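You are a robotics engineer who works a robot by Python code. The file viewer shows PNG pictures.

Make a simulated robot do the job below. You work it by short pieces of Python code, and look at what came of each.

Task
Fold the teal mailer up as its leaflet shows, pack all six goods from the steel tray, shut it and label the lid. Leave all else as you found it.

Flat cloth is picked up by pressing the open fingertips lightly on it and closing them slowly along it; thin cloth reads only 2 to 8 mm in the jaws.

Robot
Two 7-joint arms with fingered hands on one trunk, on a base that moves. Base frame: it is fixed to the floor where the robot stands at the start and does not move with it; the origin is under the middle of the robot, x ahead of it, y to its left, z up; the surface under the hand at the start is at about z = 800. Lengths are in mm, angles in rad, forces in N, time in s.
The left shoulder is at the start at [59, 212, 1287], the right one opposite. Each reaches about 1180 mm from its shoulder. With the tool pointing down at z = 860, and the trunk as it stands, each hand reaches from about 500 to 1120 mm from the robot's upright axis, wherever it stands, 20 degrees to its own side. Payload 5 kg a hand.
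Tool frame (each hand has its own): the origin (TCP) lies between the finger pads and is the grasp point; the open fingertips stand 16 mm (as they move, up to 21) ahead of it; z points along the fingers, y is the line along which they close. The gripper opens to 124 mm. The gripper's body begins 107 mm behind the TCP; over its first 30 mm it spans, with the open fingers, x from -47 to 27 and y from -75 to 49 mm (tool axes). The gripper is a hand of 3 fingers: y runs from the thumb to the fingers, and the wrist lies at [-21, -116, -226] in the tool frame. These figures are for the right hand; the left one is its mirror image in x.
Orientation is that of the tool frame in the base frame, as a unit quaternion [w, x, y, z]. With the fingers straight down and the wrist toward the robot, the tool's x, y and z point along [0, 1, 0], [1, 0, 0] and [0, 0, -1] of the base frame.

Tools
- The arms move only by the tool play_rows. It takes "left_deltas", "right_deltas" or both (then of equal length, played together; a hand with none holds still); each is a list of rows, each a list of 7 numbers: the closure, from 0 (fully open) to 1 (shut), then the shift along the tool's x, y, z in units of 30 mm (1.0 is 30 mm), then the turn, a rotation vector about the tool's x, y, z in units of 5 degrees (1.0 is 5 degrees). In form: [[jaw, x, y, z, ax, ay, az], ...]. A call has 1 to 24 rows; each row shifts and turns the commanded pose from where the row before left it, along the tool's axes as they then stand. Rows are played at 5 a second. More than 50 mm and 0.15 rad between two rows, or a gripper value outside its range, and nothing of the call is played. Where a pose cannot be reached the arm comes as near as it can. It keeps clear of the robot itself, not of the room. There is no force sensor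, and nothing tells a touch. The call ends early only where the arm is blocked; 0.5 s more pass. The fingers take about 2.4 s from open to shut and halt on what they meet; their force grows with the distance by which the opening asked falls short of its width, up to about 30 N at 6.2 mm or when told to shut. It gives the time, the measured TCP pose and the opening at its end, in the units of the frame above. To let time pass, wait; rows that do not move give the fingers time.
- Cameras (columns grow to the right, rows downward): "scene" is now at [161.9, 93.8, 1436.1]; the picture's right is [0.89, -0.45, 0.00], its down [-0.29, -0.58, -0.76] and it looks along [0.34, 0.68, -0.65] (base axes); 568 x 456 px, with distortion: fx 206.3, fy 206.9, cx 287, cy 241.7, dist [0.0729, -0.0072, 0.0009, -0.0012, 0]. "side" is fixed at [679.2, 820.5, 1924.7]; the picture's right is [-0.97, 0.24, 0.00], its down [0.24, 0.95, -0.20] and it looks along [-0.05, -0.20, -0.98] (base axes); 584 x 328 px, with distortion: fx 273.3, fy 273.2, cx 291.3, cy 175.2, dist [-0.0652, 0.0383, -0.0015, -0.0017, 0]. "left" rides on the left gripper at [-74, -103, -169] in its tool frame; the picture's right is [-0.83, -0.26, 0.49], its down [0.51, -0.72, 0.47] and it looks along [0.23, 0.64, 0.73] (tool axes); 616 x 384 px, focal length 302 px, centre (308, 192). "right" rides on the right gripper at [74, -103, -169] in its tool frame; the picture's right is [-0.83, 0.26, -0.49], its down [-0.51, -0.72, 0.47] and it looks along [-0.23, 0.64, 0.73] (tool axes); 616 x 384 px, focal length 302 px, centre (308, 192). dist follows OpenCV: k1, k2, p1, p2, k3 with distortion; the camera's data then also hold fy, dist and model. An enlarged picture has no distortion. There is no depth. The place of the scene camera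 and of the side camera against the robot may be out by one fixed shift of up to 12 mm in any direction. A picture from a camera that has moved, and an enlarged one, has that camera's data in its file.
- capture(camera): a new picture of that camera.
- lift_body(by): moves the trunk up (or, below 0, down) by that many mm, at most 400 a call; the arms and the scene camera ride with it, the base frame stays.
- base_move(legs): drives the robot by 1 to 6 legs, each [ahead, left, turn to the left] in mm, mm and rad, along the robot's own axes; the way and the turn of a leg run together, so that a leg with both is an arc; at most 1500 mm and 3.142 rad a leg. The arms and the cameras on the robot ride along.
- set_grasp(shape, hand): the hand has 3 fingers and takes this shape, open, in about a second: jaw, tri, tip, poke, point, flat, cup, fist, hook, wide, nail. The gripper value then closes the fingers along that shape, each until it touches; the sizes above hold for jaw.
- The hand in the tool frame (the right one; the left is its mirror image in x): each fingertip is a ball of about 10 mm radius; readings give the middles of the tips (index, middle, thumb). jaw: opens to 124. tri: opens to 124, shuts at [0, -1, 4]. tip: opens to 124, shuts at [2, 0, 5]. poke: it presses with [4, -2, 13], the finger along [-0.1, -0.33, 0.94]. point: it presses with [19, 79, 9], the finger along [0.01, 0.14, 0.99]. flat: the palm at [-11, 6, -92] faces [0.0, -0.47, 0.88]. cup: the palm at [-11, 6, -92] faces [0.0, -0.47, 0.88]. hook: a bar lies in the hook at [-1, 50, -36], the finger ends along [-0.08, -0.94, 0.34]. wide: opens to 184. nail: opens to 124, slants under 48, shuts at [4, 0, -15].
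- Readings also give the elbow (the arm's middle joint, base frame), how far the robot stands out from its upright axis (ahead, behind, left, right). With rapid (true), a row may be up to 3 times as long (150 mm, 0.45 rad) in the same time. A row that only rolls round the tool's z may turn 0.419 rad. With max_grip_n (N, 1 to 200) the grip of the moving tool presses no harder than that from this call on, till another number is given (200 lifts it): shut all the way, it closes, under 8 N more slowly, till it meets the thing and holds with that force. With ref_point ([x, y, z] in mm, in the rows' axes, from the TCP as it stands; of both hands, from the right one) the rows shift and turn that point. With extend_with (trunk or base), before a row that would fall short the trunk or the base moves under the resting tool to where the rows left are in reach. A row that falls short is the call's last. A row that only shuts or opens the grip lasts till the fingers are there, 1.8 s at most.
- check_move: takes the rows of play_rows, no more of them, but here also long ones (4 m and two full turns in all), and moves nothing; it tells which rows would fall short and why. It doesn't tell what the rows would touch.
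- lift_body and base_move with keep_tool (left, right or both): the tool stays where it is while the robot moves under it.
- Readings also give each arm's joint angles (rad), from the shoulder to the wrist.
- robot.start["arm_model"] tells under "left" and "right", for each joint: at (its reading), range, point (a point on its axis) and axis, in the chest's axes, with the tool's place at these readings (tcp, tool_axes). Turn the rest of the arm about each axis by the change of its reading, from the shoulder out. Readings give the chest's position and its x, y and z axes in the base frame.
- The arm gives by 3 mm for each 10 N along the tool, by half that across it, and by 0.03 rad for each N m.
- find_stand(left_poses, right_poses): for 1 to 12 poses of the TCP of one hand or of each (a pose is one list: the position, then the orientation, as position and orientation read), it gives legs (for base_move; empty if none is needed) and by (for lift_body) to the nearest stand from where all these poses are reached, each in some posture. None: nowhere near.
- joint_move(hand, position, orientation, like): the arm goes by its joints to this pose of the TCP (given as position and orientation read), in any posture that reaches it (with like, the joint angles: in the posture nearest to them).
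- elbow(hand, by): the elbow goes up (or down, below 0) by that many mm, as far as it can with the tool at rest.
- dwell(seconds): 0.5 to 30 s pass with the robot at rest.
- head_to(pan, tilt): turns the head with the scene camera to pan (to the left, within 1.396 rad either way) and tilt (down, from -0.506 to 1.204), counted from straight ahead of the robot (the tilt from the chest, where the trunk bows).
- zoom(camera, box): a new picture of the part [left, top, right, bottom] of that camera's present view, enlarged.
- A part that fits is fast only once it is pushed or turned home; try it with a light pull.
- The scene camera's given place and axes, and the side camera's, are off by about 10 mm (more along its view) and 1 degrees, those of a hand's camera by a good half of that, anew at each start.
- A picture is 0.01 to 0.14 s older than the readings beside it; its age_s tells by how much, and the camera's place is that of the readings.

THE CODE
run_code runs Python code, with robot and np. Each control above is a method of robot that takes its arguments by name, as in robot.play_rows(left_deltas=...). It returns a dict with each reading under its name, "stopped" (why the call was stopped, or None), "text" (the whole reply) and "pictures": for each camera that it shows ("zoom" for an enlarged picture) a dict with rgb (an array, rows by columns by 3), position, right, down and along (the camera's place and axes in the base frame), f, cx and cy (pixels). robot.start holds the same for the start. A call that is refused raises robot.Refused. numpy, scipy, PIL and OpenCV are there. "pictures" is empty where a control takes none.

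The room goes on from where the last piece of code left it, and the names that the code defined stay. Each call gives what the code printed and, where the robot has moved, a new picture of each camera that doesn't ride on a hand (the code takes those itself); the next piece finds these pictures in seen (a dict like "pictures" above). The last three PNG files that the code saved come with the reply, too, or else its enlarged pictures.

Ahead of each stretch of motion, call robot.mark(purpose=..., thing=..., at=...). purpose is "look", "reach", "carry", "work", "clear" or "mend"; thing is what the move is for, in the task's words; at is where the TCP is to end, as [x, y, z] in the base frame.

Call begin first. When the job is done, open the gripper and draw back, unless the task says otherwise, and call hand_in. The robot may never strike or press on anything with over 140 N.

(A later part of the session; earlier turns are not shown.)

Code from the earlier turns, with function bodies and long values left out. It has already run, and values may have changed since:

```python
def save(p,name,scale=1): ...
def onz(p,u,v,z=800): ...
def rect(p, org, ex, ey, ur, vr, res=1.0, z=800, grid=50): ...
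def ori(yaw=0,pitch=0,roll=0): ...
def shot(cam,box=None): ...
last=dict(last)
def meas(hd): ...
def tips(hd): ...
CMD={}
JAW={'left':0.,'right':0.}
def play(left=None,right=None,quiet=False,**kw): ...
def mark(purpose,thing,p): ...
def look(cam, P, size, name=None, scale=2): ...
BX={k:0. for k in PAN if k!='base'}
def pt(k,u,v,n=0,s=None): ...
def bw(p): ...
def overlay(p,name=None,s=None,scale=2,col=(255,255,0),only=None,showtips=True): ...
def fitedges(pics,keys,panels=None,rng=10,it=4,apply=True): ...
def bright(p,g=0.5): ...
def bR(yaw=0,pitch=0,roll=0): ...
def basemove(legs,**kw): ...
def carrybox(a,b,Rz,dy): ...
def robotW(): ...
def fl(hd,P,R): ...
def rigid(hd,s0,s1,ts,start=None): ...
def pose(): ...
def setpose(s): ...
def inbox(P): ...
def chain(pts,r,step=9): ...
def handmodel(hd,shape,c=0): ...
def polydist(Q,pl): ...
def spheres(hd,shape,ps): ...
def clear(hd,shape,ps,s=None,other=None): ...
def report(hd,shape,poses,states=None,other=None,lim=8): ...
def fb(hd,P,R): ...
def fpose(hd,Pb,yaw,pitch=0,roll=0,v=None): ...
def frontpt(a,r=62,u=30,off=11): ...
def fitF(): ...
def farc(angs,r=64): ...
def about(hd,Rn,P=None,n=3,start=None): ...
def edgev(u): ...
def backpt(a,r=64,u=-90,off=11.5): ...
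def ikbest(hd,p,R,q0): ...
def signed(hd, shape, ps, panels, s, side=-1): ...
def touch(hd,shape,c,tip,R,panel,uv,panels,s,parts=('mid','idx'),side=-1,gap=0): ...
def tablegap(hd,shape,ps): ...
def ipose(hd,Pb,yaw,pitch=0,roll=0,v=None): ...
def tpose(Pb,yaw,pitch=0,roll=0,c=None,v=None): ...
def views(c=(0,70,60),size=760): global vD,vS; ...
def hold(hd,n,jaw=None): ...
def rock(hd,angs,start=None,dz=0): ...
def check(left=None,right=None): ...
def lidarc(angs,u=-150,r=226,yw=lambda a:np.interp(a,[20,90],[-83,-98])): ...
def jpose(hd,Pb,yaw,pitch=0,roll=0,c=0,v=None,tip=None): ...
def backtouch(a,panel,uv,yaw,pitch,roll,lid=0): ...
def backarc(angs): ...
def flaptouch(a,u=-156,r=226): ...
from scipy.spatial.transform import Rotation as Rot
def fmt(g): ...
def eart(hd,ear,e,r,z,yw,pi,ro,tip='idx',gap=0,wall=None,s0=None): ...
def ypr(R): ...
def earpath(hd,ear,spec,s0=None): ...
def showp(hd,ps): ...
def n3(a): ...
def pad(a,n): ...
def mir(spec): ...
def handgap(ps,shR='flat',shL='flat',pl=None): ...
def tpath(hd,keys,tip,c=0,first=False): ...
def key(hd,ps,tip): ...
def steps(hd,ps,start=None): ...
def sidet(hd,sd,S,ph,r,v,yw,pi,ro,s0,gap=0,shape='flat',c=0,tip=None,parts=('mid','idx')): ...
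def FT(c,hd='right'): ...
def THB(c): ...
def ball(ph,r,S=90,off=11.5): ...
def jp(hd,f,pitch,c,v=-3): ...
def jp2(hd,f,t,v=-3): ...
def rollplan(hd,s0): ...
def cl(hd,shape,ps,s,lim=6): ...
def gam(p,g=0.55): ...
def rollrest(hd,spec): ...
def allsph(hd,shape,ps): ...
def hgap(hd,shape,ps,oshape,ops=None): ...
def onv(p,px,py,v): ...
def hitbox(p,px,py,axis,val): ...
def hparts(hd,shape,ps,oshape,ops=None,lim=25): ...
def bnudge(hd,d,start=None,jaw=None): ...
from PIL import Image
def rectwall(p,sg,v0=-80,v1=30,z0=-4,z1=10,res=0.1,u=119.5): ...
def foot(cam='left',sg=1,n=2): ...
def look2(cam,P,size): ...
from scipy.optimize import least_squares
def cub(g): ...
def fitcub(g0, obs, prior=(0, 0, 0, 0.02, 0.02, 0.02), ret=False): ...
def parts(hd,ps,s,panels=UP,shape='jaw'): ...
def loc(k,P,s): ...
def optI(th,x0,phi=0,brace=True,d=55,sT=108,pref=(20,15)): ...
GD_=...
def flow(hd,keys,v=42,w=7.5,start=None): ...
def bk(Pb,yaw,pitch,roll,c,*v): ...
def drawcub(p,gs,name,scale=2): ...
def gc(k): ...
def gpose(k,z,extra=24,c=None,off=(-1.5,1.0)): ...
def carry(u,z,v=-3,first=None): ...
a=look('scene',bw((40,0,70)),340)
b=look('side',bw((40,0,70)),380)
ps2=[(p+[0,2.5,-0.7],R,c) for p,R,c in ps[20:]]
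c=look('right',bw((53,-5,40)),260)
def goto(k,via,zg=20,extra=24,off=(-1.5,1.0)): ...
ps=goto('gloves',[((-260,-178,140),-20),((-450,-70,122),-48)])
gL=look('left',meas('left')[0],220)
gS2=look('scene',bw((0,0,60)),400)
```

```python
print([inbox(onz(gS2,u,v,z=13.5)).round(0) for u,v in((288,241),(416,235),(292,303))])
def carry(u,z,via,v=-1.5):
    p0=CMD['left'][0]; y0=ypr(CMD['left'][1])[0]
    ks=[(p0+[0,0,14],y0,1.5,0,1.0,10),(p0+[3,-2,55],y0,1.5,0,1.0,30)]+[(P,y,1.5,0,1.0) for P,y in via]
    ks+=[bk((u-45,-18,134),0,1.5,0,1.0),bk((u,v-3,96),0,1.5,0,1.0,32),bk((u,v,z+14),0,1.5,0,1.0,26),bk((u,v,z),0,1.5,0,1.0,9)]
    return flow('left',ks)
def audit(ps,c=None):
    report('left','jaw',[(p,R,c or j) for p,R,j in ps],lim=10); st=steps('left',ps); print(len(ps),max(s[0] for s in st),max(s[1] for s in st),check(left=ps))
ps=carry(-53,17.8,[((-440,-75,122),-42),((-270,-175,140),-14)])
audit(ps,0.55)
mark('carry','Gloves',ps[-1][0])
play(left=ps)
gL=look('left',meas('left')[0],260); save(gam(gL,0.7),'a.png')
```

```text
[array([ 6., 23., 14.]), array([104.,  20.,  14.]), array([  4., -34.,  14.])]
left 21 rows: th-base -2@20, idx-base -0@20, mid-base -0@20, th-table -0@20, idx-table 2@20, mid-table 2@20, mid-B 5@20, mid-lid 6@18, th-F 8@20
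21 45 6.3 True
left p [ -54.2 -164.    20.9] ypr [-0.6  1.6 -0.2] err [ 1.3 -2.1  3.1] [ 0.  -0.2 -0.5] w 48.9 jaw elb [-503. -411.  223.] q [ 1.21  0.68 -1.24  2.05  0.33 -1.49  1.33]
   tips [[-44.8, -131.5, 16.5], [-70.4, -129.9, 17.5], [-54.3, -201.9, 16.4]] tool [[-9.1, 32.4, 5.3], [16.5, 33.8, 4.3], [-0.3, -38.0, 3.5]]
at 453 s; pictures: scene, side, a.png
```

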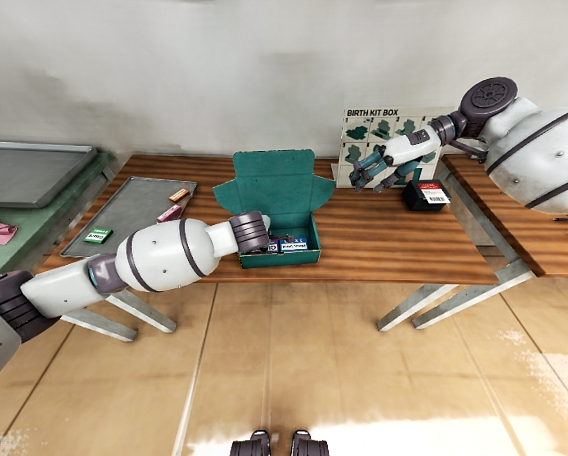

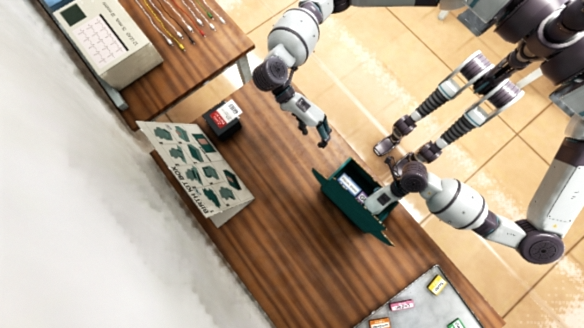

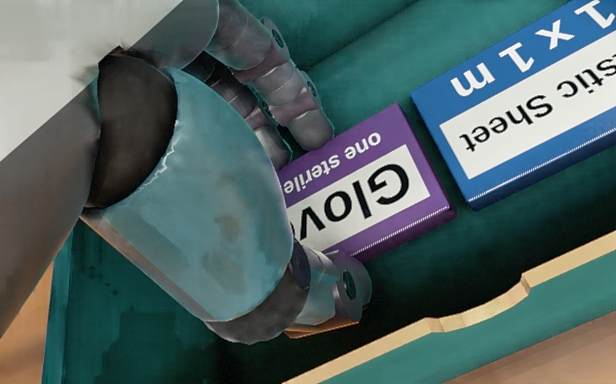

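```python
rel=(CMD['left'][0]+[0,0,1.5],CMD['left'][1],0.48)
play(left=[(CMD['left'][0],CMD['left'][1],0.48)],quiet=True)
ps=goto('gauze',[((-290,-178,138),-5),((-540,-100,118),-12)])
audit(ps[1:] if False else ps)
mark('reach','Gauze',ps[-1][0])
play(left=ps+[(ps[-1][0],ps[-1][1],1.0)],max_grip_n=10)
gL=look('left',meas('left')[0],220); save(gL,'a.png')
gS2=look('scene',bw((0,0,60)),400); overlay(gS2,'b.png',only=['F','lid','dL','dR','spL','spR'],scale=1)
```

```text
left 21 rows: th-table 2@20, idx-table 4@20, mid-table 4@20, mid-lid 4@0, mid-B 5@0, idx-lid 9@0, idx-B 9@0
21 46 1.4 True
left p [-625.1  -60.9   22.7] ypr [-14.3   1.4  -0.1] err [ 0.4 -0.9  2.7] [-0.1 -0.1 -0.3] w 50.4 jaw elb [-708. -589.  397.] q [ 1.13  1.36 -1.07  1.45  1.54 -0.56 -0.14]
   tips [[-609.0, -32.1, 18.8], [-633.0, -26.7, 18.1], [-635.3, -99.6, 18.6]] tool [[-8.5, 31.8, 4.7], [16.1, 31.1, 5.3], [0.3, -40.1, 3.1]]
at 461 s; pictures: scene, side, a.png, b.png
```

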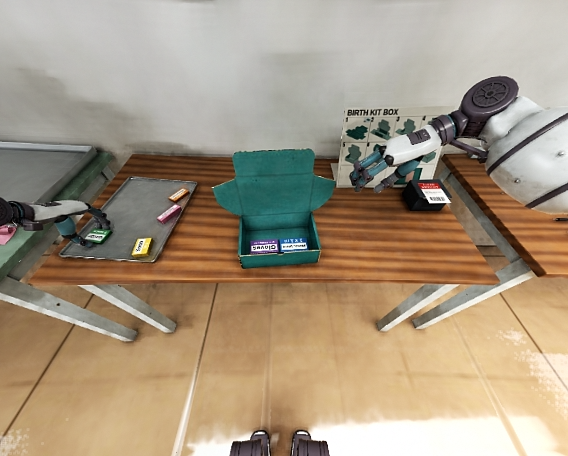

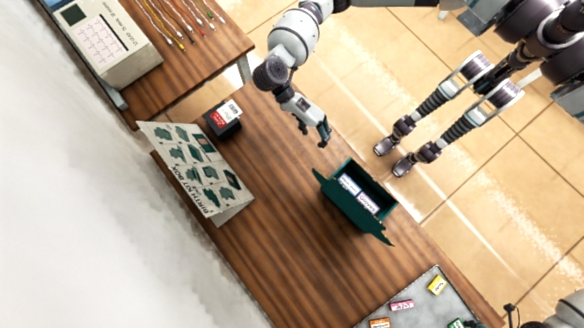

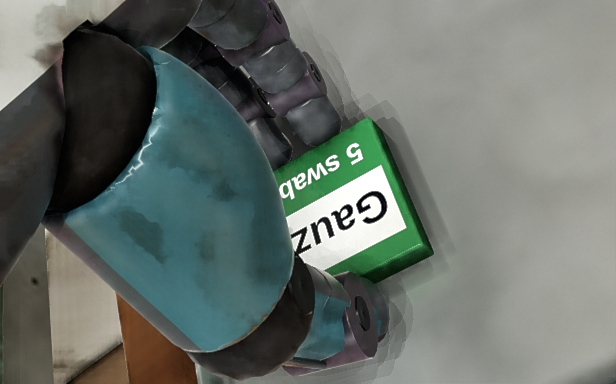

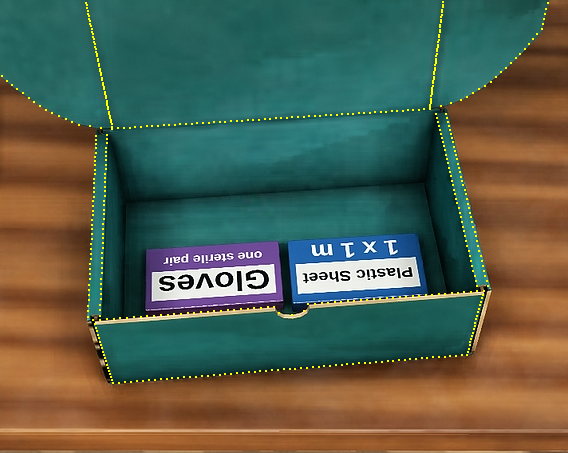

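```python
ps=carry(53,30,[((-530,-110,120),-11),((-280,-177,140),-4)],v=-1)
audit(ps,0.55)
mark('carry','Gauze',ps[-1][0])
play(left=ps)
gL=look('left',meas('left')[0],260); save(gam(gL,0.7),'a.png')
c=look('right',bw((53,-5,40)),200); save(gam(c,0.7),'c.png')
```

```text
left 24 rows: mid-B 5@23, mid-lid 5@23
24 47 1.3 True
left p [  51.6 -162.1   31.9] ypr [-0.2  1.8 -0.1] err [ 1.1 -0.5  1.9] [ 0.3 -0.1 -0.1] w 48.0 jaw elb [-405. -372.  211.] q [ 1.28  0.46 -1.3   1.93  0.3  -1.6   1.38]
   tips [[59.4, -130.4, 27.8], [35.6, -130.7, 27.5], [50.8, -201.4, 27.7]] tool [[-7.7, 31.6, 5.1], [16.1, 31.1, 5.3], [0.6, -39.5, 3.0]]
at 466 s; pictures: scene, side, a.png, c.png
```

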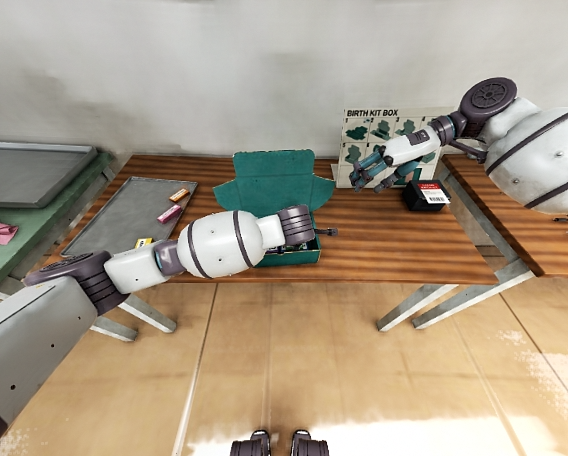

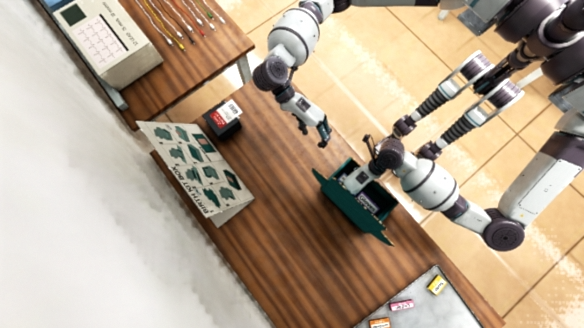

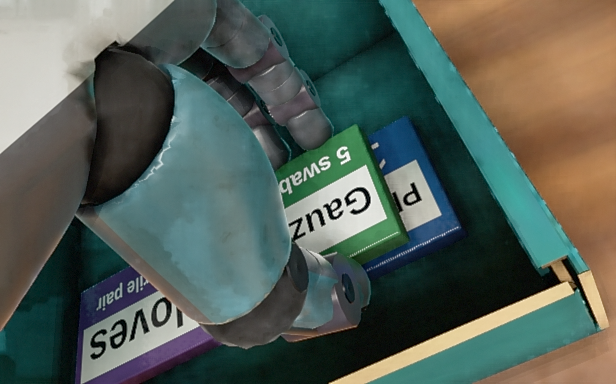

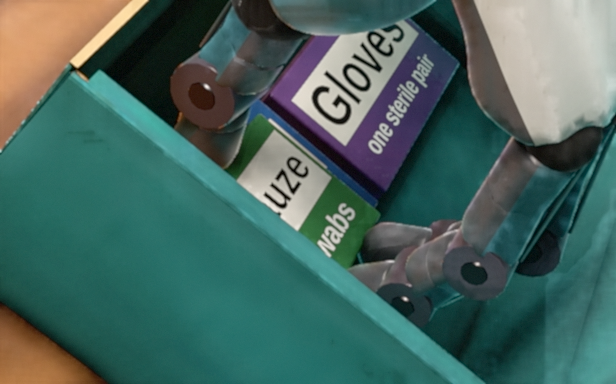

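```python
play(left=[(CMD['left'][0],CMD['left'][1],0.47)],quiet=True)
GD_['clamps']['p']=(-400,134.5)
ps=goto('clamps',[((-270,-176,138),6),((-385,20,125),38)],extra=20,zg=20.5)
audit(ps)
mark('reach','Cord Clamps',ps[-1][0])
play(left=ps+[(ps[-1][0],ps[-1][1],1.0)],max_grip_n=10)
gL=look('left',meas('left')[0],220); save(gL,'a.png')
gS2=look('scene',bw((0,0,60)),400); overlay(gS2,'b.png',only=['F','lid','dL','dR','spL','spR'],scale=1)
```

```text
left 23 rows: th-table 3@22, mid-lid 4@0, idx-table 4@22, mid-table 4@22, idx-lid 9@0, mid-B 9@0
23 45 6.4 True
left p [-400.9  134.5   23.3] ypr [54.   1.4 -0.2] err [ 0.6 -1.   2.8] [ 0.1 -0.2 -0. ] w 31.9 jaw elb [-486. -362.  283.] q [ 1.39  0.64 -1.03  1.12  0.43 -1.43  1.48]
   tips [[-414.3, 155.6, 18.6], [-428.8, 136.9, 19.2], [-378.0, 118.7, 19.0]] tool [[-9.2, 23.1, 5.3], [14.5, 23.8, 4.6], [-0.7, -27.9, 3.6]]
at 474 s; pictures: scene, side, a.png, b.png
```

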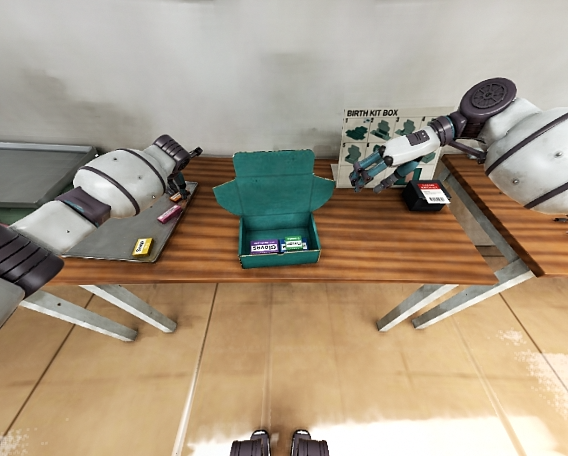

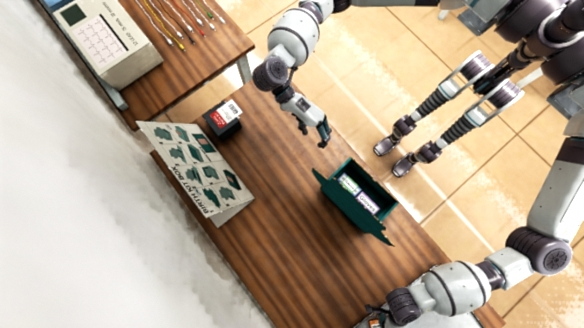

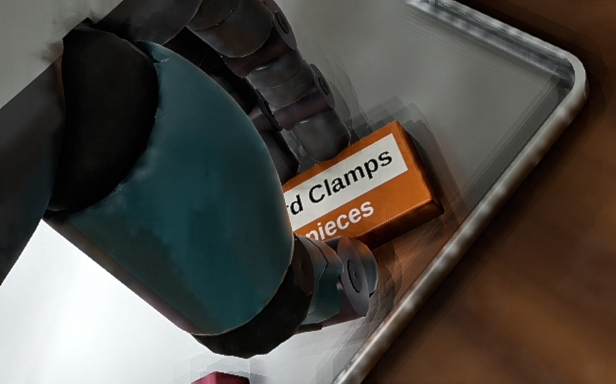

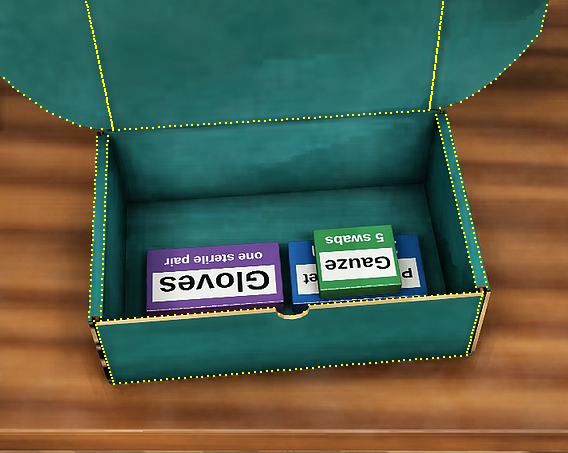

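```python
ps=carry(-53,31,[((-380,20,125),38),((-265,-172,140),8)],v=-2)
audit(ps,0.7)
mark('carry','Cord Clamps',ps[-1][0])
play(left=ps)
gL=look('left',meas('left')[0],260); save(gam(gL,0.7),'a.png')
c=look('right',bw((-53,-5,30)),200); save(gam(c,0.7),'c.png')
```

```text
left 21 rows: 
21 46 6.2 True
left p [ -54.3 -162.7   32.3] ypr [-0.1  1.4  0. ] err [ 1.2 -0.3  1.3] [-0.1  0.   0. ] w 31.9 jaw elb [-502. -409.  228.] q [ 1.22  0.67 -1.23  2.06  0.34 -1.52  1.33]
   tips [[-45.1, -139.5, 27.6], [-69.3, -139.2, 27.7], [-53.6, -190.5, 28.0]] tool [[-9.2, 23.1, 5.3], [15.0, 23.3, 5.2], [-0.7, -27.9, 3.6]]
at 478 s; pictures: scene, side, a.png, c.png
```

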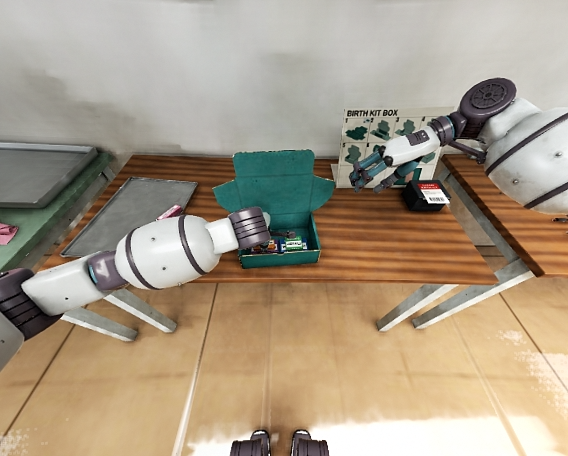

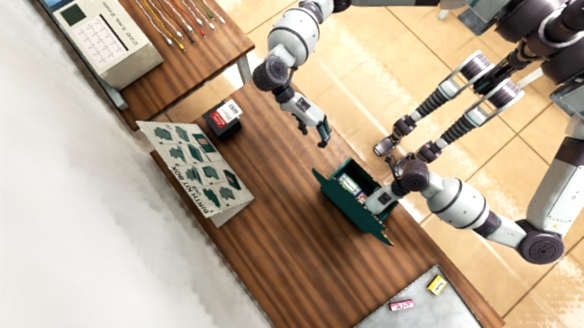

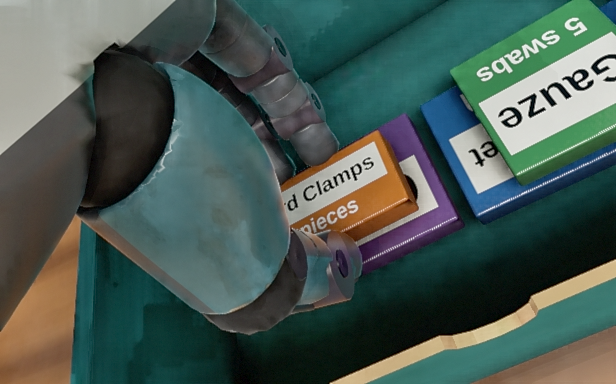

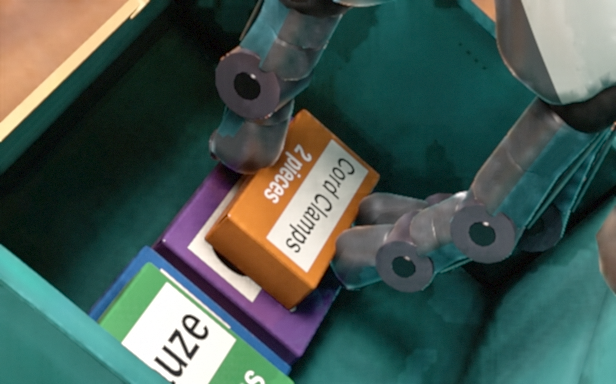

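```python
play(left=[(CMD['left'][0],CMD['left'][1],0.62)],quiet=True)
GD_['soap']['p']=(-464,-128)
ps=goto('soap',[((-240,-178,138),-28),((-410,-145,112),-74)],extra=18,zg=21.5)
audit(ps)
mark('reach','Soap',ps[-1][0])
play(left=ps+[(ps[-1][0],ps[-1][1],1.0)],max_grip_n=12)
gL=look('left',meas('left')[0],220); save(gL,'a.png')
gS2=look('scene',bw((0,0,60)),400); overlay(gS2,'b.png',only=['F','lid','dL','dR','spL','spR'],scale=1)
```

```text
left 19 rows: th-table 3@18, idx-table 6@18, mid-table 6@18
19 42 8.2 True
left p [-464.1 -128.4   21.8] ypr [-88.8   1.5   0.3] err [ 1.4 -1.4  0.3] [ 0.3 -0.  -0.1] w 37.0 jaw elb [-675. -529.  357.] q [ 1.21  1.2  -1.06  1.43  2.04 -1.18 -1.48]
   tips [[-437.4, -137.0, 17.8], [-437.3, -111.7, 16.7], [-496.4, -129.5, 16.5]] tool [[-9.2, 26.4, 4.7], [16.1, 27.1, 5.9], [-0.4, -32.4, 4.4]]
at 486 s; pictures: scene, side, a.png, b.png
```

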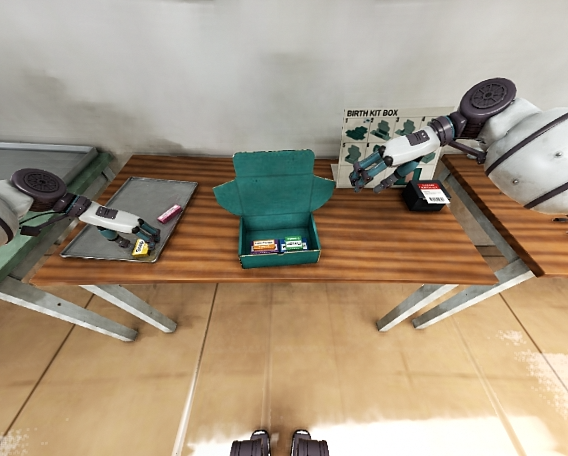

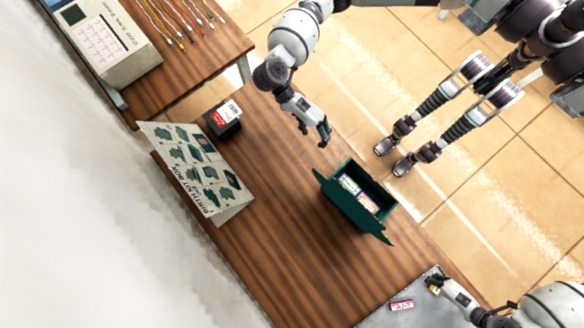

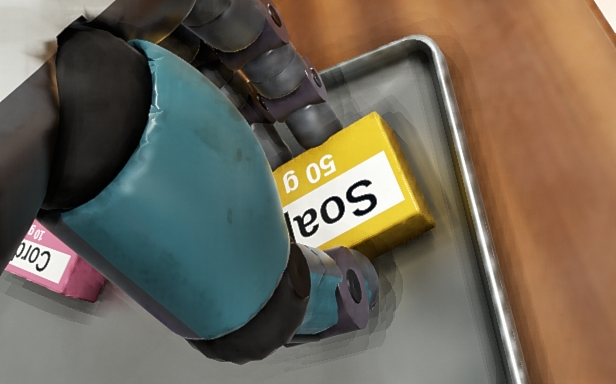

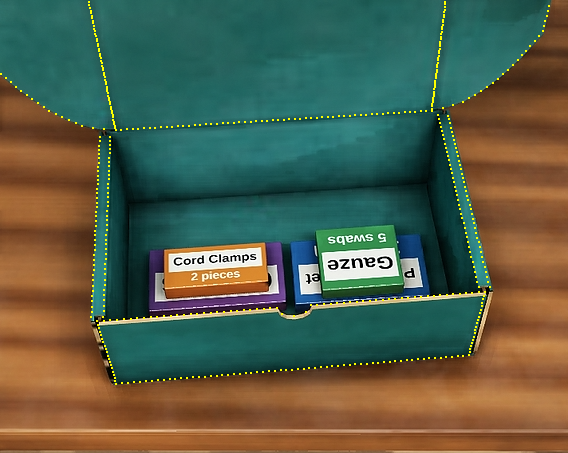

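```python
ps=carry(52,41.5,[((-400,-148,116),-72),((-225,-180,140),-28)],v=-2)
audit(ps,0.65)
mark('carry','Soap',ps[-1][0])
play(left=ps)
gL=look('left',meas('left')[0],260); save(gam(gL,0.7),'a.png')
c=look('right',bw((53,-5,40)),200); save(gam(c,0.7),'c.png')
```

```text
left 22 rows: 
22 46 8.0 True
left p [  50.2 -163.5   46.2] ypr [-0.1  1.6 -0.3] err [ 0.7 -0.9  4.7] [ 0.1 -0.3  0. ] w 36.0 jaw elb [-405. -364.  220.] q [ 1.3   0.46 -1.29  1.95  0.33 -1.62  1.39]
   tips [[58.4, -135.7, 41.4], [35.1, -136.1, 42.0], [50.6, -195.7, 40.9]] tool [[-8.2, 27.6, 5.6], [15.1, 27.2, 4.9], [-0.4, -32.4, 4.4]]
at 491 s; pictures: scene, side, a.png, c.png
```

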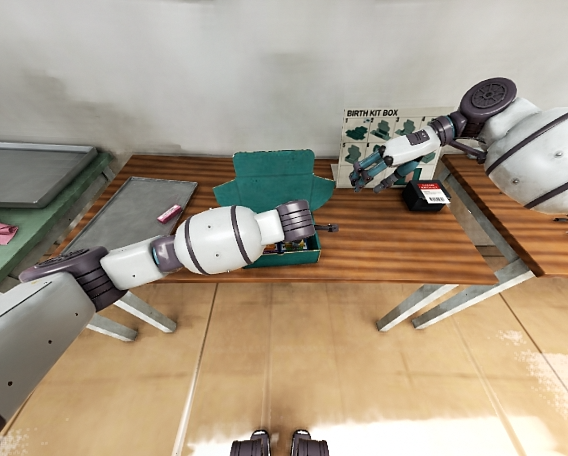

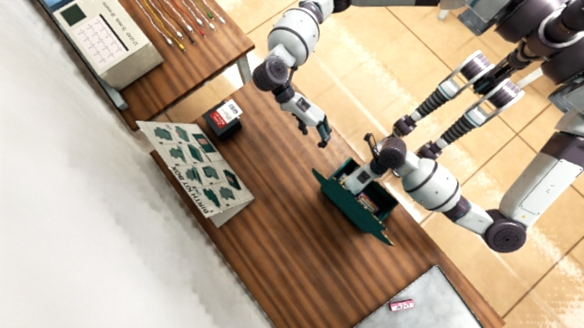

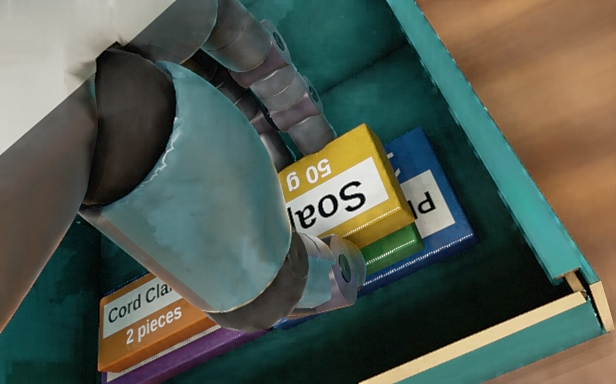

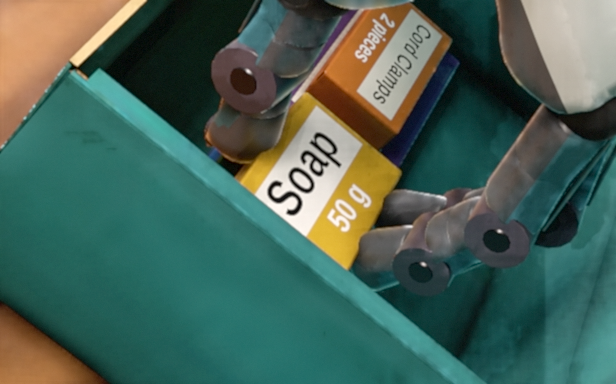

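```python
a=look2('side',(-405,20,12),260); b=look('scene',(-405,20,12),220)
im=rect(a,(0,0),(1,0),(0,1),(-470,-330),(-50,90),res=0.25,z=16,grid=20)
im2=rect(b,(0,0),(1,0),(0,1),(-470,-330),(-50,90),res=0.25,z=16,grid=20)
Image.fromarray(np.hstack([im,im2])).save('b.png')
```

```text
at 491 s; pictures: b.png
```

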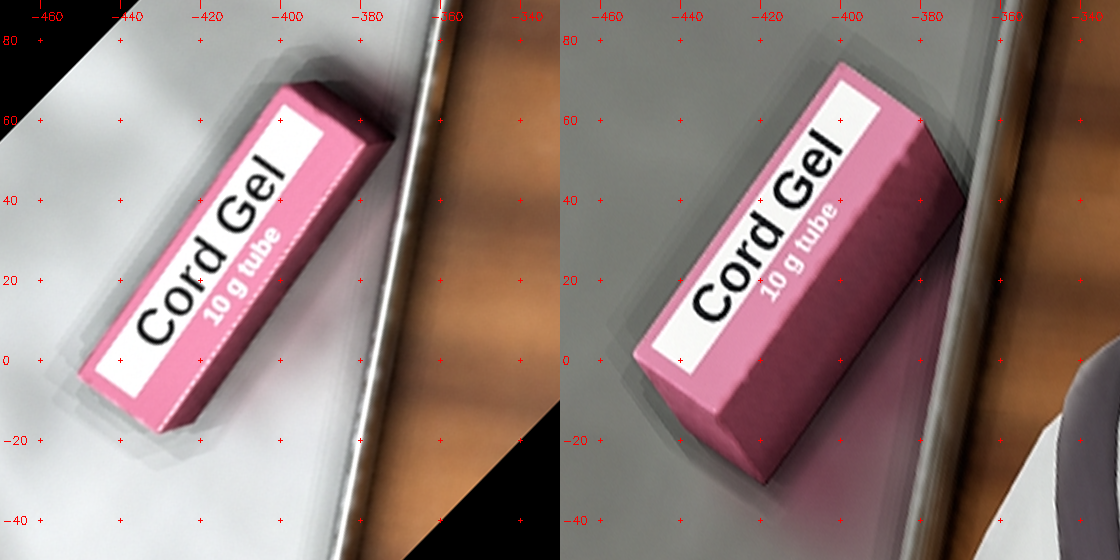

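```python
play(left=[(CMD['left'][0]+[0,0,3.3],CMD['left'][1],1.0),(CMD['left'][0]+[0,0,3.3],CMD['left'][1],0.55)],quiet=True)
GD_['gel']['p']=(-413.3-9*0.576,26-9*0.817)
ps=goto('gel',[((-265,-176,138),10),((-390,-45,120),42)],extra=17,zg=22.5)
audit(ps)
mark('reach','Cord Gel',ps[-1][0])
play(left=ps+[(ps[-1][0],ps[-1][1],1.0)],max_grip_n=12)
gL=look('left',meas('left')[0],220); save(gL,'a.png')
gS2=look('side',bw((0,0,40)),400); save(gam(gS2,0.6),'b.png')
```

```text
left 20 rows: th-table 5@19, idx-table 6@19, mid-table 6@19, mid-lid 8@0
20 43 7.8 True
left p [-416.9   20.4   23.9] ypr [54.8  1.5 -0. ] err [3.1 0.8 1.4] [ 0. -0. -0.] w 23.2 jaw elb [-577. -434.  281.] q [ 1.25  0.87 -1.02  1.54  0.46 -1.56  1.64]
   tips [[-428.4, 38.8, 19.3], [-442.0, 19.5, 19.3], [-399.8, 8.3, 20.7]] tool [[-8.4, 19.9, 5.1], [15.3, 19.9, 5.1], [0.1, -21.0, 2.7]]
at 498 s; pictures: scene, side, a.png, b.png
```

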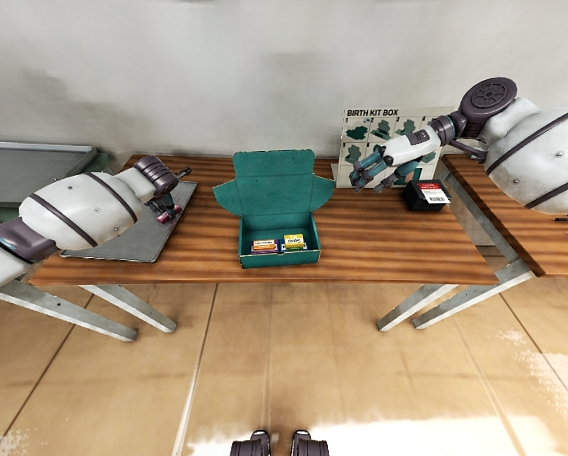

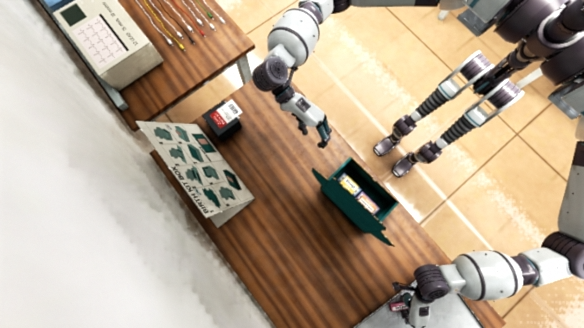

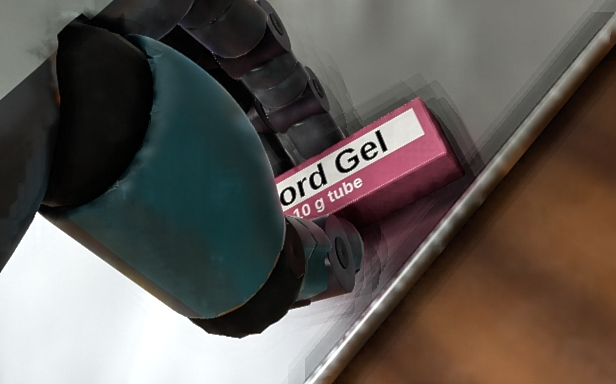

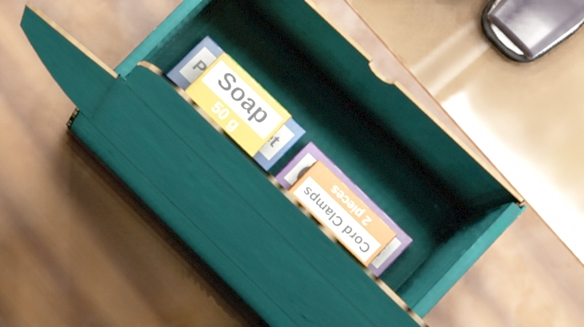

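```python
ps=carry(-59,48.5,[((-385,-50,122),42),((-260,-172,142),10)],v=-3)
audit(ps,0.8)
mark('carry','Cord Gel',ps[-1][0])
play(left=ps)
gL=look('left',meas('left')[0],260); save(gam(gL,0.7),'a.png')
c=look('right',bw((-53,-5,40)),200); save(gam(c,0.7),'c.png')
```

```text
left 18 rows: 
18 45 8.0 True
left p [ -61.5 -164.1   51. ] ypr [ 0.1  1.2 -0.1] err [ 0.  -0.7  2.5] [-0.3 -0.1  0.2] w 23.0 jaw elb [-508. -403.  239.] q [ 1.24  0.69 -1.23  2.08  0.37 -1.54  1.33]
   tips [[-52.8, -144.4, 45.4], [-75.9, -143.8, 47.7], [-61.6, -186.1, 47.8]] tool [[-8.7, 19.5, 6.0], [14.4, 20.2, 3.7], [0.2, -22.1, 2.7]]
at 502 s; pictures: scene, side, a.png, c.png
```

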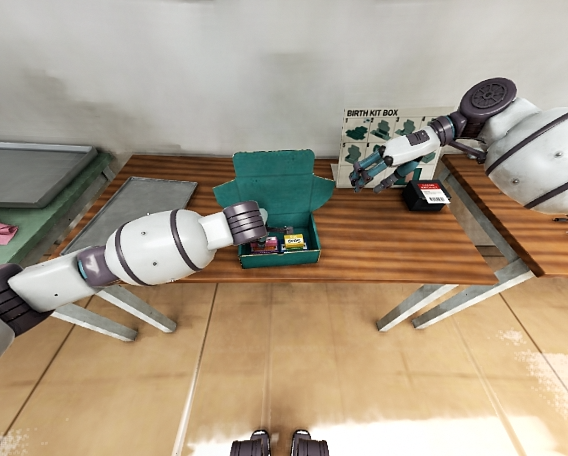

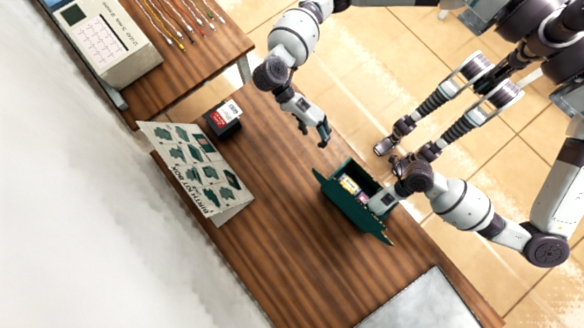

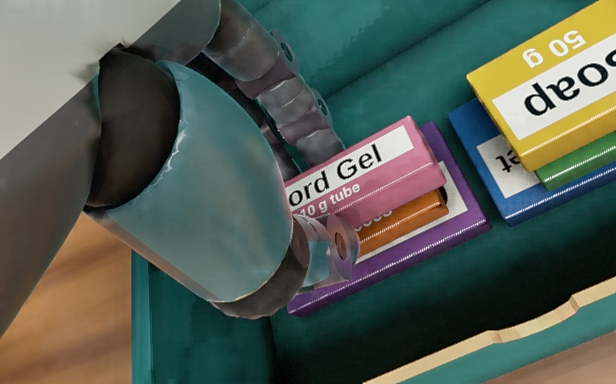

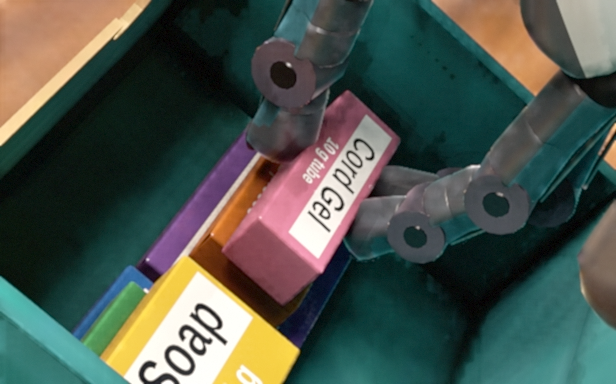

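```python
play(left=[(CMD['left'][0]+[0,0,1.2],CMD['left'][1],0.68)],quiet=True)
def optI(th,x0,phi=-1.5,d=55,sT=112,pref=(16,-10),uM=97,gap=0,verbose=True):
    s={**BX,'dR':th,'dL':th,'lid':phi,'tuck':3}
    def mk(x): return (bw(x[:3]),bR(*x[3:6]),x[6])
    def f(x):
        ps=mk(x)
        T=loc('dR',ps[0]+ps[1]@THB(x[6]),s); Mi=loc('lid',ps[0]+ps[1]@(FT(x[6])+[-12,0,0]),s)
        r=[(T[2]+11.5+gap)*3,(T[0]-117-d)*0.5,(T[1]-163-sT)*0.2,(Mi[2]-11.5-gap)*3,(Mi[0]-uM)*0.2,(x[4]-pref[0])*0.2,(x[5]-pref[1])*0.2,max(0,Mi[1]-163-145),(x[6]-0.56)*20]
        for (k,n),g in parts('right',ps,s,('lid','tuck','dR','spR')).items():
            lim=np.full(len(g),6.0)
            if k in('th','mid','idx'): lim[-1]=-3; lim[-2]=-1; lim[-3]=1; lim[-4]=2; lim[-5:-4]=0; lim[-6:-5]=2
            r+=list(np.minimum(g-lim,0)*1.0)
        return np.array(r)
    o=least_squares(f,x0,x_scale=[10,10,10,5,5,5,.1],bounds=([-1e3]*6+[0],[1e3]*6+[1]))
    ps=mk(o.x); x=o.x
    T=loc('dR',ps[0]+ps[1]@THB(x[6]),s); Mi=loc('lid',ps[0]+ps[1]@(FT(x[6])+[-12,0,0]),s)
    if verbose: print(th,x.round(2),'T',(T-[117,163,0]).round(0),'M',(Mi-[0,163,0]).round(0),cl('right','jaw',ps,s,6))
    return x
def mir(x): return np.array([-x[0],x[1],x[2],-x[3],x[4],-x[5],x[6]])
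def xp(x): return (bw(x[:3]),bR(*x[3:6]),float(x[6]))
qR=np.array(last['right_joint angles']); qL=np.array([1.5,0.64,-0.94,1.24,2.1,-1.67,-1.52])
x=np.array([142,78,213,121,19,-6,0.57]); XI={}
for th in (0,15,30,45,60,75):
    x=optI(th,x,pref=(16,-8-th*0.27)); XI[th]=x
    qR,e,m=ikbest('right',*xp(x)[:2],qR); qL,e2,m2=ikbest('left',*xp(mir(x))[:2],qL); print('    ',qR.round(2),round(m,2),qL.round(2),round(m2,2),round(e+e2,3))
def pinch(phi,th=94,d=52,sT=112,rel=-38,pitch=8,c=1.0,yaw=0):
    s={**BX,'dR':th,'dL':th,'lid':phi}
    Rl=Rot.from_euler('x',phi,degrees=True).as_matrix()
    R=Rot.from_euler('z',BX['yaw'],degrees=True).as_matrix()@Rl@Rot.from_euler('z',th-90+yaw,degrees=True).as_matrix()@ori(90,pitch,rel)
    T=pt('dR',117+d,163+sT,-11.5,s); p=T-R@THB(min(c,0.98))
    y=ypr(R); return np.r_[inbox(p),y[0]-BX['yaw'],y[1],y[2],c],s
for phi in(0,20,40):
    x,s=pinch(phi); print(phi,x.round(1),cl('right','jaw',xp(x),s,10))
    qR,e,m=ikbest('right',*xp(x)[:2],qR); qL,e2,m2=ikbest('left',*xp(mir(x))[:2],qL); print('    ',qR.round(2),round(m,2),qL.round(2),round(m2,2),round(e+e2,3))
for tau in(50,60,70,80): print(tau,cl('right','jaw',xp(x),{**s,'tuck':tau},10))
```

```text
0 [141.32  84.54 212.85 119.52  19.35  -7.88   0.55] T [ 55. 115. -12.] M [102. 139.  12.] {'th-dR': -0.6, 'mid-lid': -0.3, 'mid-tuck': 4.7}
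     [ 1.55  0.57 -0.99  1.19  2.11 -1.67 -1.6 ] 0.34 [ 1.43  0.74 -0.9   1.41  2.09 -1.51 -1.44] 0.5 0.0
15 [139.23  76.22 209.11 108.06  17.85  -8.65   0.56] T [ 54. 112. -12.] M [100. 135.  12.] {'th-dR': -0.6, 'mid-lid': -0.4, 'mid-tuck': 4.7}
     [ 1.49  0.67 -0.97  1.37  2.07 -1.45 -1.44] 0.55 [ 1.38  0.83 -0.89  1.57  2.02 -1.3  -1.28] 0.71 0.0
30 [135.58  68.57 210.57  96.79  18.8  -11.87   0.56] T [ 55. 112. -12.] M [ 98. 137.  12.] {'th-dR': -0.6, 'mid-lid': -0.5, 'mid-tuck': 4.6}
     [ 1.42  0.77 -0.95  1.56  2.01 -1.21 -1.28] 0.8 [ 1.31  0.92 -0.87  1.74  1.92 -1.05 -1.1 ] 0.77 0.001
45 [129.85  61.79 211.61  85.7   19.37 -15.3    0.57] T [ 55. 112. -12.] M [ 97. 140.  12.] {'th-dR': -0.7, 'mid-lid': -0.6, 'mid-tuck': 4.6}
     [ 1.37  0.86 -0.95  1.73  1.87 -0.96 -1.08] 0.78 [ 1.28  1.   -0.91  1.9   1.71 -0.81 -0.84] 0.61 0.001
60 [122.37  56.41 212.41  74.89  19.94 -19.91   0.59] T [ 55. 112. -12.] M [ 95. 142.  12.] {'th-dR': -0.7, 'mid-lid': -0.7, 'mid-tuck': 4.8}
     [ 1.35  0.94 -1.01  1.9   1.58 -0.71 -0.76] 0.61 [ 1.28  1.05 -0.97  2.05  1.27 -0.65 -0.38] 0.46 0.0
75 [113.55  52.81 212.86  64.19  20.56 -25.21   0.61] T [ 55. 112. -12.] M [ 93. 143.  12.] {'th-dR': -0.7, 'mid-lid': -0.7, 'mid-tuck': 4.2}
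     [ 1.34  0.96 -1.06  2.05  1.03 -0.64 -0.21] 0.46 [ 1.2   1.01 -0.93  2.18  0.72 -0.76  0.11] 0.33 0.0
0 [113.2  32.2 200.7  94.    8.  -38.    1. ] {'idx-dR': -1.1, 'th-dR': -3.3, 'mid-dR': -0.5}
     [ 1.5   1.   -1.24  2.    1.55 -0.63 -1.09] 0.51 [ 1.42  1.09 -1.19  2.14  1.18 -0.61 -0.66] 0.37 0.0
20 [113.2  -5.  176.   96.5   6.2 -58.1   1. ] {'idx-dR': -1.1, 'th-dR': -3.3, 'mid-dR': -0.5}
     [ 1.28  1.1  -1.22  2.17  1.03 -0.31 -0.97] 0.34 [ 1.11  1.13 -1.09  2.29  0.42 -0.46 -0.38] 0.22 0.0
40 [113.2 -31.4 140.   98.2   3.6 -78.    1. ] {'idx-dR': -1.1, 'th-dR': -3.3, 'mid-dR': -0.5}
     [ 0.77  1.04 -0.89  2.18  0.4  -0.08 -0.88] 0.34 [ 0.6   1.02 -0.78  2.29 -0.33 -0.31 -0.22] 0.23 0.001
50 {'idx-dR': -1.1, 'th-dR': -3.3, 'mid-dR': -0.5}
60 {'idx-dR': -1.1, 'th-dR': -3.3, 'mid-dR': -0.5}
70 {'idx-dR': -1.1, 'th-dR': -3.3, 'mid-tuck': 2.1, 'mid-dR': -0.5}
80 {'idx-dR': -1.1, 'th-dR': -3.3, 'mid-tuck': -8.5, 'mid-dR': -0.5}
at 503 s; pictures: scene, side
```

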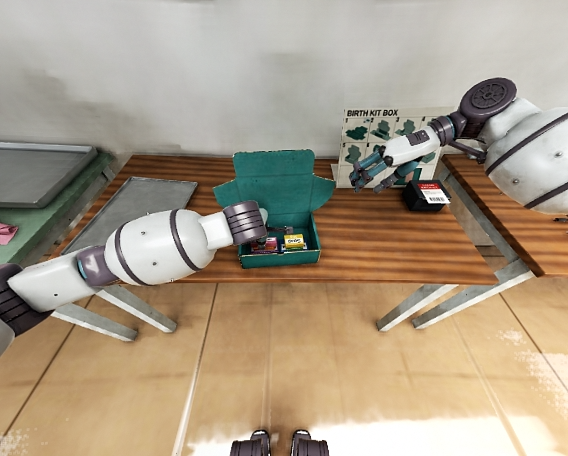

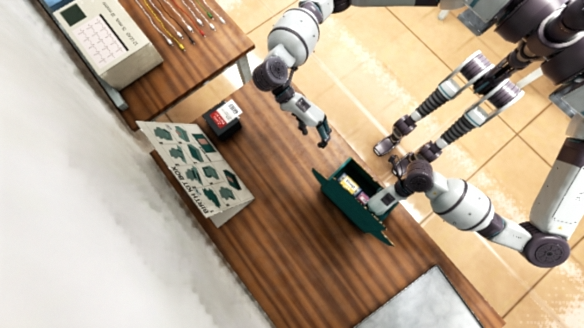

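```python
Xg=optI(2,XI[0],phi=0,pref=(16,-8),gap=3.5)
def back(x,d):
    p,R,c=xp(x); y=np.array(x,float); y[:3]=inbox(p-R[:,2]*d); return y
def xk(x,*v): return bk(x[:3],*x[3:7],*v)
pre=back(Xg,42)+[4,-2,0,-3,0,0,0]
Rr=flow('right',[xk(pre+[25,-22,8,-8,0,0,0],25),xk(pre,18),xk(Xg,14)])
Ll=flow('left',[bk((-59,-4,78),0,1.5,0,0.68,22),bk((-66,-10,135),-8,4,0,0.68),bk((-130,8,225),-62,14,5,0.6),xk(mir(pre+[12,-24,10,-14,0,0,0])),xk(mir(pre),18),xk(mir(Xg),14)])
BX.update(lid=0)
report('right','jaw',Rr,lim=10); report('left','jaw',Ll,lim=10); print(len(Rr),len(Ll),steps('left',Ll))
Rr2=hold('right',len(Ll)-len(Rr))+Rr
print(check(left=Ll,right=Rr2))
```

```text
2 [141.    80.08 208.87 122.52  16.25 -10.7    0.53] T [ 55. 112. -15.] M [100. 134.  15.] {'th-dR': 2.8, 'mid-lid': 3.1}
right 9 rows: th-dR 0@7, mid-lid 3@7, mid-tuck 3@6, palm-tuck 6@8, mid-dR 7@6
left 21 rows: th-dL 3@19, mid-lid 3@20, mid-tuck 4@18, palm-tuck 6@20, mid-dL 7@18
9 21 [(20, 0.0), (37, 2.9), (35, 7.2), (20, 6.8), (18, 7.2), (16, 7.5), (15, 7.6), (14, 7.7), (13, 7.6), (12, 7.5), (13, 7.3), (14, 7.4), (14, 7.4), (13, 7.4), (12, 7.4), (10, 7.5), (16, 8.1), (13, 5.0), (11, 1.5), (14, 0.9), (17, 0.3)]
True
at 503 s; pictures: scene, side
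```

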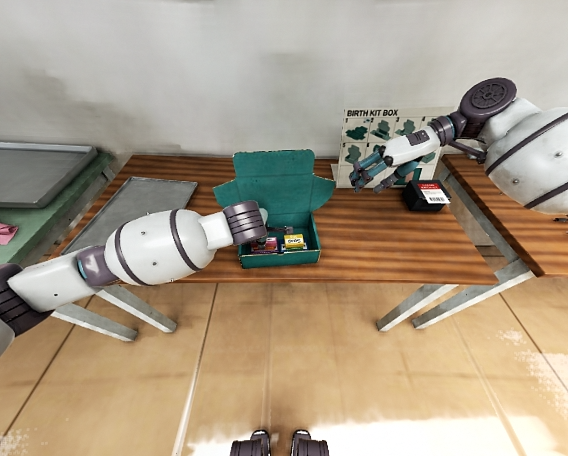

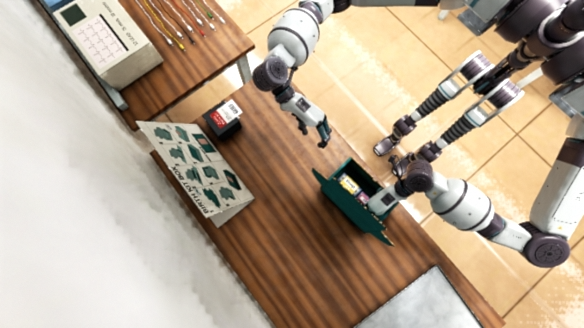

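```python
X8=optI(2,Xg,phi=0,pref=(17,-7),gap=8)
pre=X8+[12,0,36,0,0,0,0]
Rr=flow('right',[xk(pre+[30,-20,6,-9,0,0,0],25),xk(pre,18),xk(X8+[3,0,10,0,0,0,0],14),xk(Xg,10)])
Ll=flow('left',[bk((-59,-4,78),0,1.5,0,0.68,22),bk((-66,-10,135),-8,4,0,0.68),bk((-130,8,225),-62,14,5,0.6),xk(mir(pre+[8,-24,8,-16,0,0,0])),xk(mir(pre),18),xk(mir(X8+[3,0,10,0,0,0,0]),14),xk(mir(Xg),10)])
report('right','jaw',Rr[:-1],lim=10); report('left','jaw',Ll[:-1],lim=10); print(len(Rr),len(Ll))
Rr2=hold('right',len(Ll)-len(Rr))+Rr
print(check(left=Ll,right=Rr2))
```

```text
2 [142.36  80.72 209.11 128.62  16.35  -9.24   0.51] T [ 54. 112. -19.] M [102. 135.  19.] {}
right 8 rows: th-dR 5@6, mid-lid 7@7, mid-tuck 8@5, mid-dR 10@6
left 21 rows: th-dL 7@19, mid-lid 7@20, mid-tuck 8@18, mid-dL 9@19
9 22
True
at 503 s; pictures: scene, side
```

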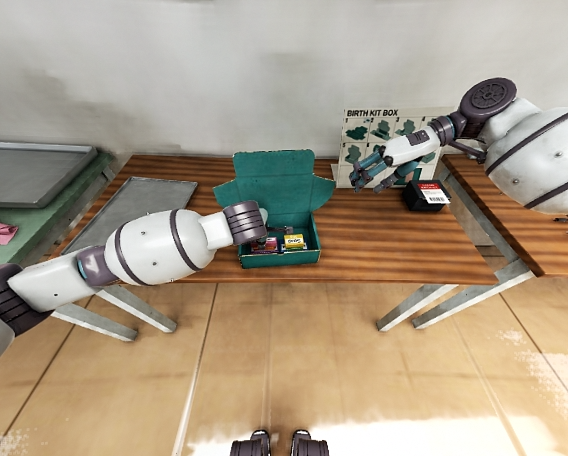

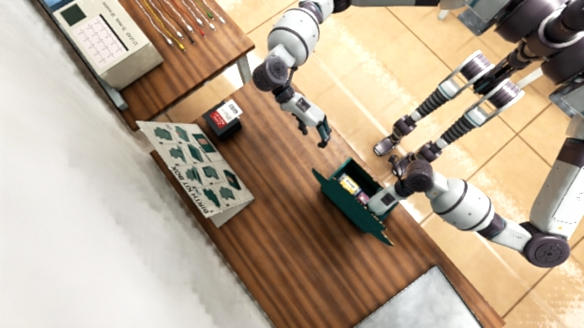

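```python
mark('reach','dust flaps of the teal mailer',Ll[-1][0])
play(left=Ll[:-3],right=Rr2[:-3])
for hd in('left','right'): print(hd,[inbox(t).round(0) for t in tips(hd)])
pS=look('scene',bw((0,40,150)),560); pD=look('side',bw((0,50,150)),620)
s=fitedges([pS,pD],['x','y','yaw','lid','tuck','dL','dR'],panels=['lid','tuck','dL','dR'],apply=False)
overlay(pS,'a.png',s,only=['F','lid','tuck','dL','dR','spL','spR'])
overlay(pD,'b.png',s,only=['lid','tuck','dL','dR'])
```

```text
left p [-155.9  -79.2  246.4] ypr [-129.2   16.5    9.4] err [0.5 0.3 1.9] [-0.  -0.2 -0.5] w 57.2 jaw elb [-532. -355.  365.] q [ 1.58  0.76 -1.06  1.39  2.19 -1.59 -1.56]
   tips [[-129.7, -109.6, 251.7], [-115.6, -89.9, 255.2], [-184.1, -55.3, 230.9]] tool [[-7.9, 39.4, 4.9], [16.6, 38.8, 5.1], [-0.1, -39.9, 4.4]]
right p [152.3 -79.5 245.4] ypr [128.8  16.6  -9.1] err [1.6 0.5 1.6] [-0.3  0.1  0.4] w 57.3 jaw elb [ 425. -397.  359.] q [ 1.61  0.55 -1.01  1.16  2.11 -1.81 -1.68]
   tips [[126.7, -108.9, 250.1], [111.8, -90.3, 254.2], [180.8, -55.5, 230.6]] tool [[7.7, 38.1, 5.3], [-16.4, 39.2, 5.2], [-0.3, -40.0, 3.6]]
left [array([-127.,   51.,  252.]), array([-113.,   70.,  255.]), array([-182.,  105.,  231.])]
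right [array([129.,  52., 250.]), array([114.,  70., 254.]), array([183., 105., 231.])]
fit {'x': -1.9, 'y': -159.8, 'yaw': 0.1, 'lid': 0.0, 'tuck': 2.1, 'dL': 3.0, 'dR': 2.3} n [55, 85] med 0.34
at 508 s; pictures: scene, side, a.png, b.png
```

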